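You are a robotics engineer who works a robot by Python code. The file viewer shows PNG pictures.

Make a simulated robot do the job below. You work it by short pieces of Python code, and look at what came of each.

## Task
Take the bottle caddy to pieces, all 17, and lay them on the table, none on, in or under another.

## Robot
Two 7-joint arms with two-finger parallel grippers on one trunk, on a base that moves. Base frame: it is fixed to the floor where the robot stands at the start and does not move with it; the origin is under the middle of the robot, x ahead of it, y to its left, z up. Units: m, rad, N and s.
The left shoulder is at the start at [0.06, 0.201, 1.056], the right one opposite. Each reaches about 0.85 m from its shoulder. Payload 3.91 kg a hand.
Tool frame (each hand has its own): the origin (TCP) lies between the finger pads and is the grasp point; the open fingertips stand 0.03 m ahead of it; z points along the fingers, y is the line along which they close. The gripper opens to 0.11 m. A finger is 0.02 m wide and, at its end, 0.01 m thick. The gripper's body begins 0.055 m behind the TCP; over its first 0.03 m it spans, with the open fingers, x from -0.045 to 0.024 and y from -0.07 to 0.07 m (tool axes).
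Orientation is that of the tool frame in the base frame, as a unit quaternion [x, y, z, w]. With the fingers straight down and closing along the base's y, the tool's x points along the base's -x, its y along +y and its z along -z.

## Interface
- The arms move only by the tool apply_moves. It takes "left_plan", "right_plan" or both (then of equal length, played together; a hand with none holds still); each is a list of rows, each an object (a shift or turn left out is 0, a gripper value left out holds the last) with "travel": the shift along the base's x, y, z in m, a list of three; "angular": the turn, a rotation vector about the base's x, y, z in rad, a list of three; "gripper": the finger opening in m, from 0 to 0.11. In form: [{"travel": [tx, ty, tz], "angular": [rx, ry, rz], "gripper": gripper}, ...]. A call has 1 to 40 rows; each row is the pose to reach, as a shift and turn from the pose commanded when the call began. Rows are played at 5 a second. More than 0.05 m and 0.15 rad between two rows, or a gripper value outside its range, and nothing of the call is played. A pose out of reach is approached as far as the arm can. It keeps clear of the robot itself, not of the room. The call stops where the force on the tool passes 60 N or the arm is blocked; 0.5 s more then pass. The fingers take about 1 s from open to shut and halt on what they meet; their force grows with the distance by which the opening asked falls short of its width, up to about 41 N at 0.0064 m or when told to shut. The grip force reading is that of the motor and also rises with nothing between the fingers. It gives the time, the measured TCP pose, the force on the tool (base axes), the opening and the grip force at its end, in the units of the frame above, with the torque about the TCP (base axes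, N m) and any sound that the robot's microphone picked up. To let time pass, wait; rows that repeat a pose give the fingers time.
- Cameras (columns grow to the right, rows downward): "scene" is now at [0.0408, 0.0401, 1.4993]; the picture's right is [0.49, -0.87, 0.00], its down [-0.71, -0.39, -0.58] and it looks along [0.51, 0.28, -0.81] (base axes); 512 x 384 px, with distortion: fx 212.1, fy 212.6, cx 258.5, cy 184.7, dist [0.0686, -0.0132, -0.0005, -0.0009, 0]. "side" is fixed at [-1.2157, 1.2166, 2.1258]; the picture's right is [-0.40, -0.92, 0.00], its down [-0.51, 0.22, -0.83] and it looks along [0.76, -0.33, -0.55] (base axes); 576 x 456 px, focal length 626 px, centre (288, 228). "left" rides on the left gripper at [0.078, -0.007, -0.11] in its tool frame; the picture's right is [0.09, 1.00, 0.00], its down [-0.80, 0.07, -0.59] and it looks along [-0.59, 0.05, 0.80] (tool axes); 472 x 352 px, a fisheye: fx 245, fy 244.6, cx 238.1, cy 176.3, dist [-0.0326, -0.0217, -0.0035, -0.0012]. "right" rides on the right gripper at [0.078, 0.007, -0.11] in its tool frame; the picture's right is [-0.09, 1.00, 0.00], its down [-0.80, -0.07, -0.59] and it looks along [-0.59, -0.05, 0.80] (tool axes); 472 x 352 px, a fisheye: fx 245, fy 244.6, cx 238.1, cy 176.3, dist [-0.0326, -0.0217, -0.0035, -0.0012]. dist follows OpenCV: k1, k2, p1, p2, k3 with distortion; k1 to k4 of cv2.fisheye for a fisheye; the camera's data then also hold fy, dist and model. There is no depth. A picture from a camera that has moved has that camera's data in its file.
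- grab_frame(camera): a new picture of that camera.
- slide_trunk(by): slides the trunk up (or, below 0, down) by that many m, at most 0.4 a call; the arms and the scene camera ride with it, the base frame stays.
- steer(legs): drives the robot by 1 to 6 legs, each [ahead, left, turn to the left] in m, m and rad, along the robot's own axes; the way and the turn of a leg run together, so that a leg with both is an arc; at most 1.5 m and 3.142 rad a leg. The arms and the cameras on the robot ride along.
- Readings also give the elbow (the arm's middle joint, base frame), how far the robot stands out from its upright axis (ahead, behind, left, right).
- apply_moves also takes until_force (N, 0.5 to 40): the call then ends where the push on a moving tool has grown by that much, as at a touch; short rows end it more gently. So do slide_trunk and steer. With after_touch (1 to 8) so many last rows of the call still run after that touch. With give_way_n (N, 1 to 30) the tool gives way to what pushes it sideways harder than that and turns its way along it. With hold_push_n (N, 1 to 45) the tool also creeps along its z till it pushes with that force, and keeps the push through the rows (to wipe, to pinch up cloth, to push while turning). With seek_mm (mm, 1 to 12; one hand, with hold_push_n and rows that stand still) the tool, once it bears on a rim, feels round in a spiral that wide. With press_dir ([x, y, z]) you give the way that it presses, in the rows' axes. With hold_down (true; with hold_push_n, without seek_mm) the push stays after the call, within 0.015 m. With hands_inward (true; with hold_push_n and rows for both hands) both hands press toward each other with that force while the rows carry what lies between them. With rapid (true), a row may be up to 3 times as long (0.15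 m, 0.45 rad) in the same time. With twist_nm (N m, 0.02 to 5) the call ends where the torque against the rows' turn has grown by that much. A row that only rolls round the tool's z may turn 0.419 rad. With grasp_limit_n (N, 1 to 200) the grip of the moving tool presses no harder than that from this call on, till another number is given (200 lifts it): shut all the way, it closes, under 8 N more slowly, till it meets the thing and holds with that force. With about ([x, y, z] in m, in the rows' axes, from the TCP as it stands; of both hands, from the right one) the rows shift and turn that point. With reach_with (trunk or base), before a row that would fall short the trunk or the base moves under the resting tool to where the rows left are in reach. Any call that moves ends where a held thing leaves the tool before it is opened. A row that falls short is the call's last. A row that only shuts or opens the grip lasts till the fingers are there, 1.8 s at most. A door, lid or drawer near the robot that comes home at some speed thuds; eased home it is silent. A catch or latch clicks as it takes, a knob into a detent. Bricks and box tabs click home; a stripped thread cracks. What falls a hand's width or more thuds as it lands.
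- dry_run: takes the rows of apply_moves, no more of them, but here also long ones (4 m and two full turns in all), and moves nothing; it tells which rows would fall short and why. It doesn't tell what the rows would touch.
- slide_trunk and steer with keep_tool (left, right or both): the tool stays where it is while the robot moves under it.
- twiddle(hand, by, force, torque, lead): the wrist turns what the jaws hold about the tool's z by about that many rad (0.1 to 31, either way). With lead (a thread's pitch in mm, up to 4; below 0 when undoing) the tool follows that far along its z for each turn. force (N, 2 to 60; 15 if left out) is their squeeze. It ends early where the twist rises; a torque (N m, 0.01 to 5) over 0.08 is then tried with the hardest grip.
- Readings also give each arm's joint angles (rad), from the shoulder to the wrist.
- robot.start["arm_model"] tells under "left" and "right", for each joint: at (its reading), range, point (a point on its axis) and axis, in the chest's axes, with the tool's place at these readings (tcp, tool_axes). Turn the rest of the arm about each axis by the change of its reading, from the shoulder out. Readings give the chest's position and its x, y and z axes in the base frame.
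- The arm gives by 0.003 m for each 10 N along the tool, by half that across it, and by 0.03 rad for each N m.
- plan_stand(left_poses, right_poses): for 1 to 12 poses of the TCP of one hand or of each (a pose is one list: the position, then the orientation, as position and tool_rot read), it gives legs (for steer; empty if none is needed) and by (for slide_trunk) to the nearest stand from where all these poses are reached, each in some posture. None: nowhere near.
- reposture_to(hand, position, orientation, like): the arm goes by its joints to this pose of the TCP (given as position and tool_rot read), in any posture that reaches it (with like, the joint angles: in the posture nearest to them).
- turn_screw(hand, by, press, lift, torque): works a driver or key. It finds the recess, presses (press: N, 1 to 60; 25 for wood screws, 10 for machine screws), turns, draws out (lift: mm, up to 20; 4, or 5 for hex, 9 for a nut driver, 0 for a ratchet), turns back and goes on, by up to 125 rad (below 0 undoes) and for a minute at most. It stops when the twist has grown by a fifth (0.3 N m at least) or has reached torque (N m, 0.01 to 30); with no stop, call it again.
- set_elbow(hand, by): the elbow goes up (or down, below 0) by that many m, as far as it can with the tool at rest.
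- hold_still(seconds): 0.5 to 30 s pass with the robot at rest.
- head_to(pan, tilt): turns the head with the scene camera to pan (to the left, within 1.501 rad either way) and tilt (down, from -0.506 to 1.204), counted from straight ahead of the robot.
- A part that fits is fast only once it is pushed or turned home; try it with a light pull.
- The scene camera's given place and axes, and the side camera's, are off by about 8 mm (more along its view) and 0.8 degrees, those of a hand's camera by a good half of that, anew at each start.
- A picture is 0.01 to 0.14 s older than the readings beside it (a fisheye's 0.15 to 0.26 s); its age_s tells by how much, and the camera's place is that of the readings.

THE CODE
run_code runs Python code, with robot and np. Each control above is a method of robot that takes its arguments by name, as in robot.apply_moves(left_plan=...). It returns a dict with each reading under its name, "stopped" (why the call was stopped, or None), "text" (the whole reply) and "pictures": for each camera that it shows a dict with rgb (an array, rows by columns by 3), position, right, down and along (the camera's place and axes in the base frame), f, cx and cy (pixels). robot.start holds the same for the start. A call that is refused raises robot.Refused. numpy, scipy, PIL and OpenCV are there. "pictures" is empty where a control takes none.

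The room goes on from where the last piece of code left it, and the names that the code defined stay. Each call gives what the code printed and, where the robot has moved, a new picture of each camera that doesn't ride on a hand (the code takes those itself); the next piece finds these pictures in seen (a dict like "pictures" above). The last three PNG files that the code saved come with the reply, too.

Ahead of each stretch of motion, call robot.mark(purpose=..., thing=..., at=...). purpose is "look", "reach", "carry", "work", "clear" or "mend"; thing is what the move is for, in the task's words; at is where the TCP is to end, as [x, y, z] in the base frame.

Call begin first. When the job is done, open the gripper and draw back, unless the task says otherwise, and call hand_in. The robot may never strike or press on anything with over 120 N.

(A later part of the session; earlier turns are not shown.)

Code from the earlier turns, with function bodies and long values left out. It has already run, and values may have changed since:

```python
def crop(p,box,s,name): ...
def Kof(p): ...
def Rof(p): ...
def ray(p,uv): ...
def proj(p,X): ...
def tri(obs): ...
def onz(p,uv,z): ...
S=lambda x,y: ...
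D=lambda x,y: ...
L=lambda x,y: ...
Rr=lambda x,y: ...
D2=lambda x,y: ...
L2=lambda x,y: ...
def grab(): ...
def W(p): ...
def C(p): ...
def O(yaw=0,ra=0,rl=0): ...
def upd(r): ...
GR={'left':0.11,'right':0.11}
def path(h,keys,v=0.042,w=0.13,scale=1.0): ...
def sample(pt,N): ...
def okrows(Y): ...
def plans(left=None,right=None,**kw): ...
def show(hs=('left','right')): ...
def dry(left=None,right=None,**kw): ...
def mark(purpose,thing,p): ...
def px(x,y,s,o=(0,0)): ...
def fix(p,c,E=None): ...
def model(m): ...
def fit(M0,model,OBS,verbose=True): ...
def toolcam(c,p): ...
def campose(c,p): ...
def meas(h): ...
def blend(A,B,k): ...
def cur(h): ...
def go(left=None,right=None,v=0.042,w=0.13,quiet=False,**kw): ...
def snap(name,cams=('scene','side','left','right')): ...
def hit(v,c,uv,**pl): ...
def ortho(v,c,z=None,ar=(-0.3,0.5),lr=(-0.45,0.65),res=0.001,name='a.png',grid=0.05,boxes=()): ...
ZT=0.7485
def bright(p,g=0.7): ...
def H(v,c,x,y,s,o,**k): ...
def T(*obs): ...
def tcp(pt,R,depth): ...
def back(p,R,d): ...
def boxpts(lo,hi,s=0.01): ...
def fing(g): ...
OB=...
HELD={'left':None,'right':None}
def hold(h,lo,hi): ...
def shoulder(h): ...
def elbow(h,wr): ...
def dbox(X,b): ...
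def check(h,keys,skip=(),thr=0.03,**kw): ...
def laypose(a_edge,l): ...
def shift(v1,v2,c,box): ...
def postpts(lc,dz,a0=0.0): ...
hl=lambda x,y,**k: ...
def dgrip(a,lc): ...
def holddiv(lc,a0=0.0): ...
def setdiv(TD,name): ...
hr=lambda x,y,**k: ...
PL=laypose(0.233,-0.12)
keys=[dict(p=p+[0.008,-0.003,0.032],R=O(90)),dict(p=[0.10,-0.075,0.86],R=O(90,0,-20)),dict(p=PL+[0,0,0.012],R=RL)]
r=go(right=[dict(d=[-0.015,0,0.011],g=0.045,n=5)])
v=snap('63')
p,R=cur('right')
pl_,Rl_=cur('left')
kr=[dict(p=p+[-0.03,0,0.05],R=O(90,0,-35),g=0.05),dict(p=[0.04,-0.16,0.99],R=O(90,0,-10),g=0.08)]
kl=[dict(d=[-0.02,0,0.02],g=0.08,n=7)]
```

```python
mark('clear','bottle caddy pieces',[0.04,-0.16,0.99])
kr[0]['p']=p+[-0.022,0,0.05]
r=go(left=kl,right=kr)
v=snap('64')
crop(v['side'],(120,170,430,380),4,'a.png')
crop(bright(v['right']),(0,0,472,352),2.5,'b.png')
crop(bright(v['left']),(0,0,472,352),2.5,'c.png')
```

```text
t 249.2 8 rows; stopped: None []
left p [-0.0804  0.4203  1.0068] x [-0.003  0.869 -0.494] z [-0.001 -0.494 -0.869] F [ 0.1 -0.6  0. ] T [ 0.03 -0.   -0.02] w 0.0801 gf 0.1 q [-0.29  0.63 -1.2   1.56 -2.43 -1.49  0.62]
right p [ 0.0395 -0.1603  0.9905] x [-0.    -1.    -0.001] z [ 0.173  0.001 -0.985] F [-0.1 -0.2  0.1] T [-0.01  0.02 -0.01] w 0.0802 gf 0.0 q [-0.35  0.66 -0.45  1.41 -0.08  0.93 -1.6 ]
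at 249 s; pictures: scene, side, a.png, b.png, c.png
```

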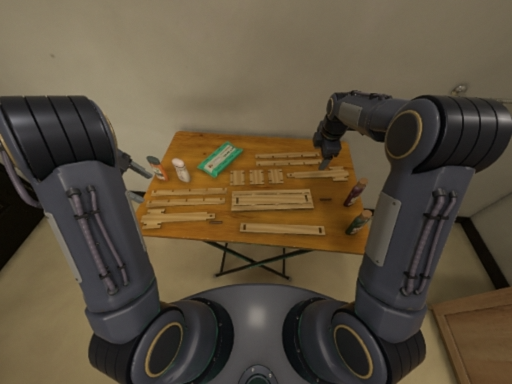

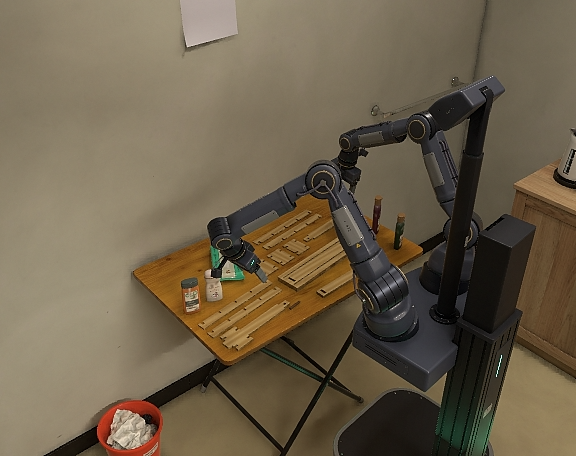

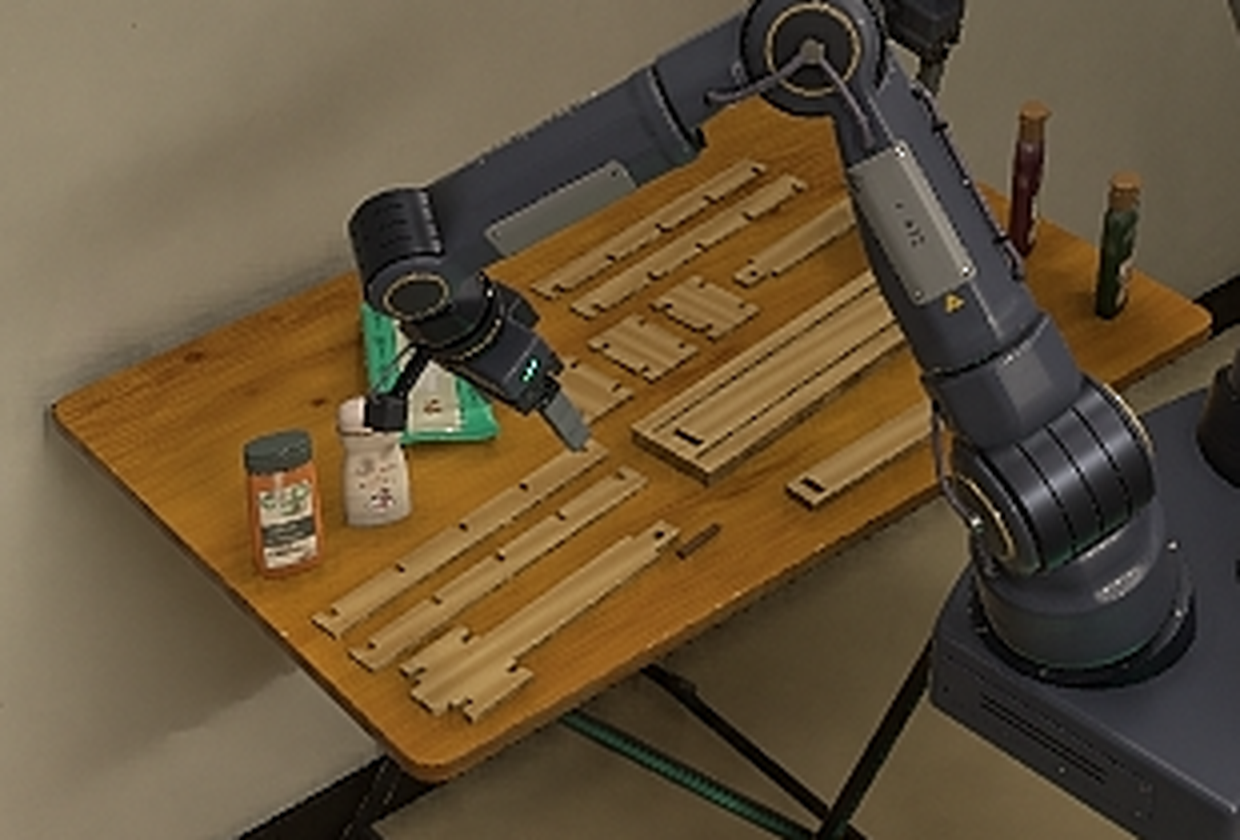

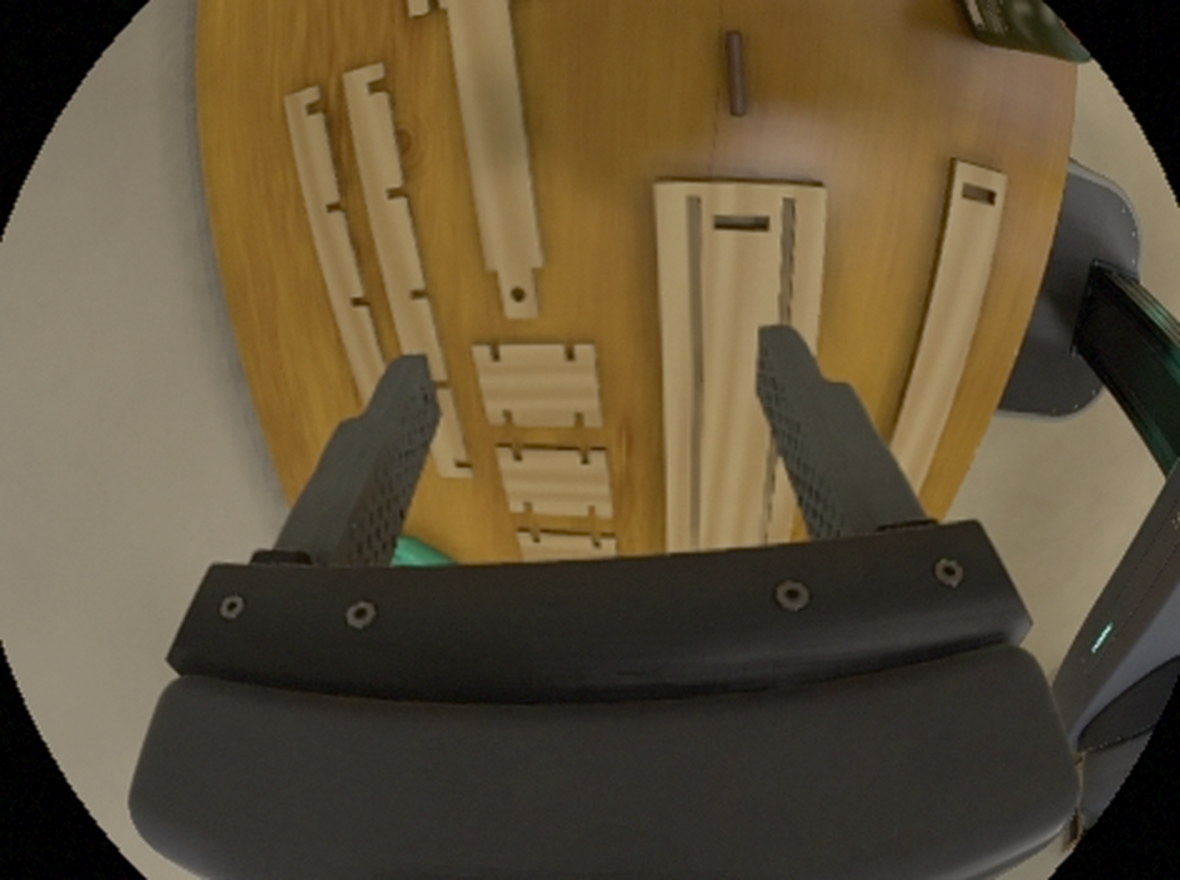

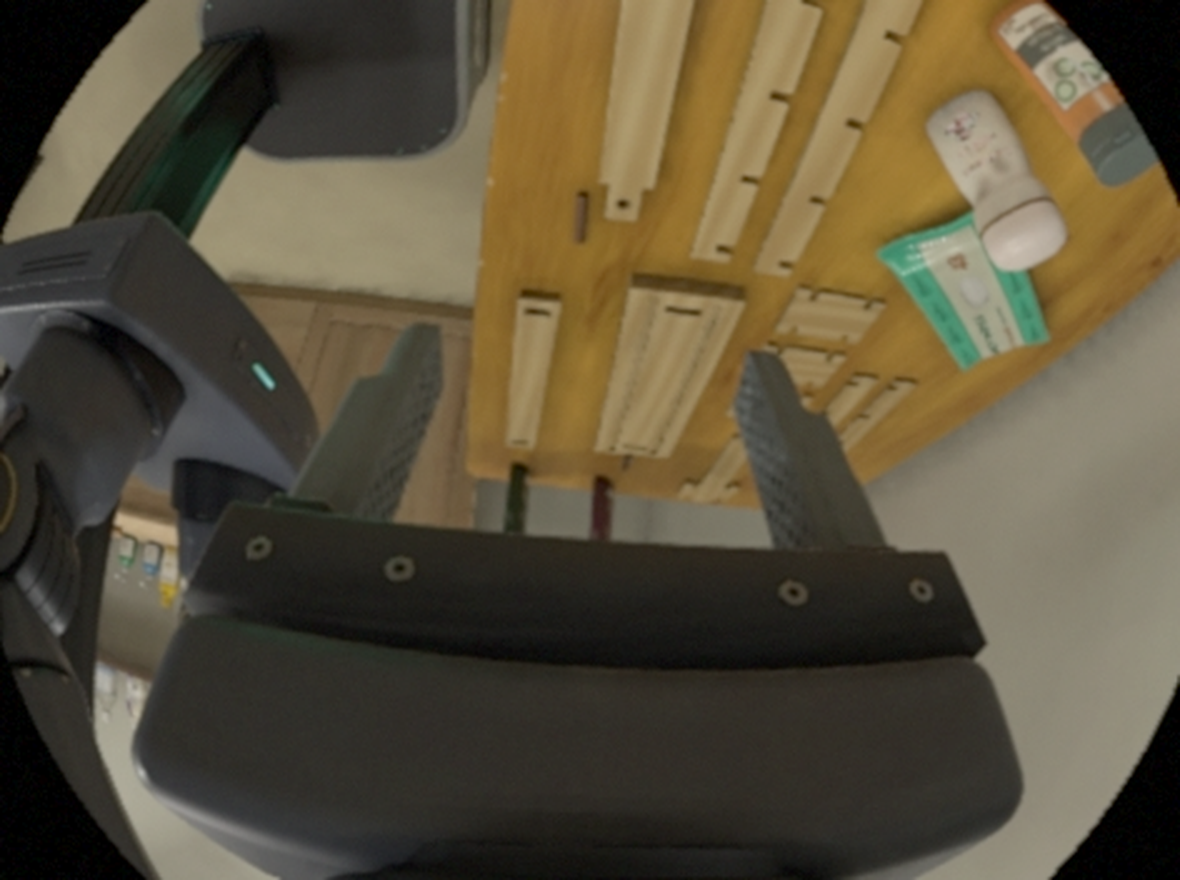

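```python
ortho('64','scene',name='a.png',grid=0.1)
crop(v['scene'],(130,120,385,262),5,'b.png')
```

```text
at 249 s; pictures: a.png, b.png
```

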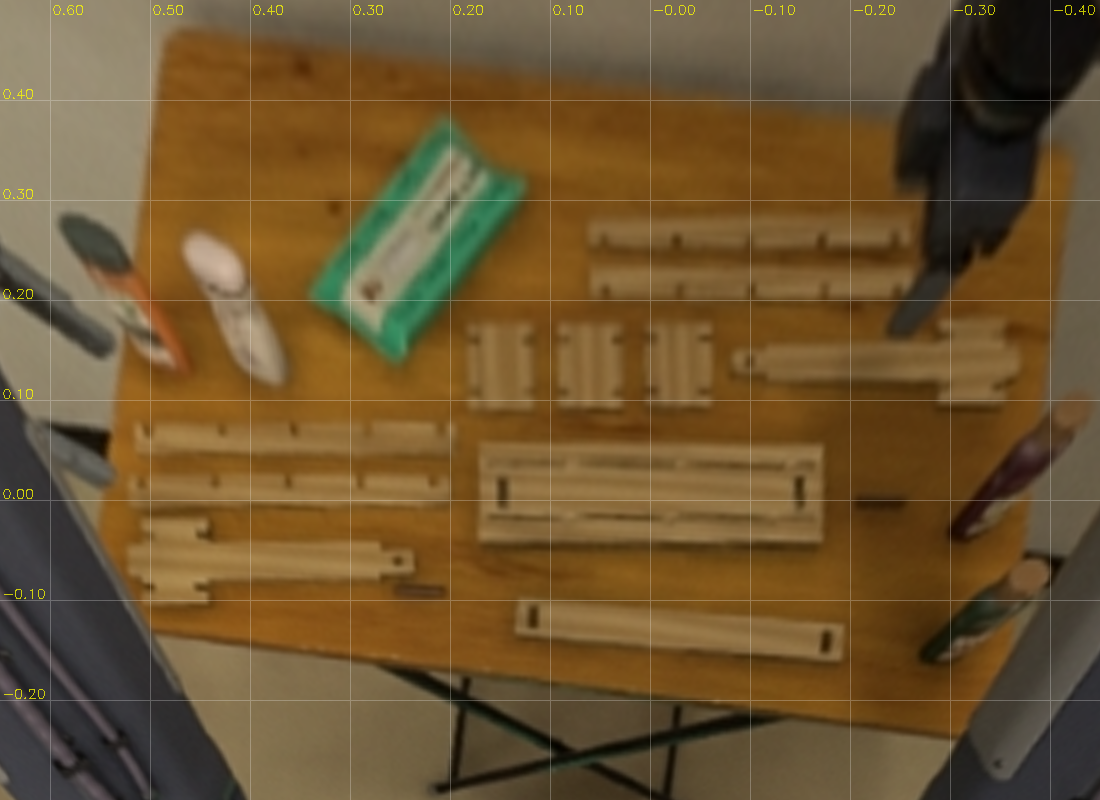

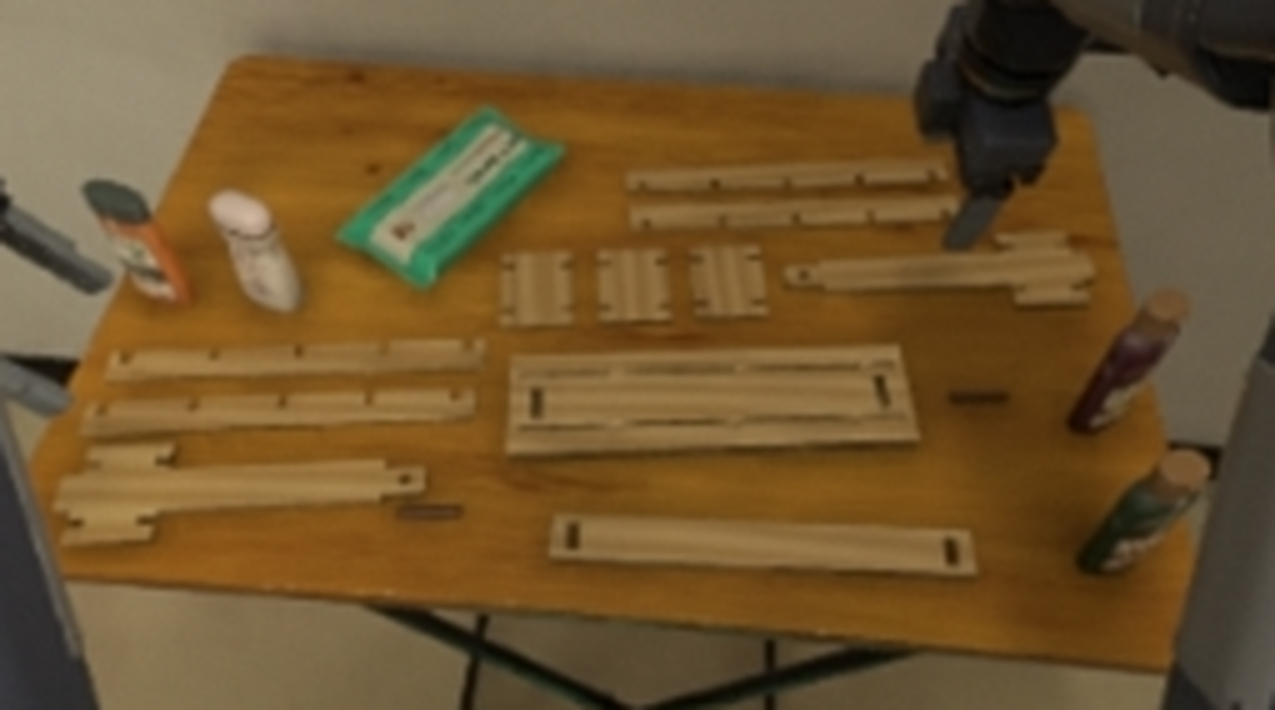

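Request:
hand_in()

```text
Handed in.
```

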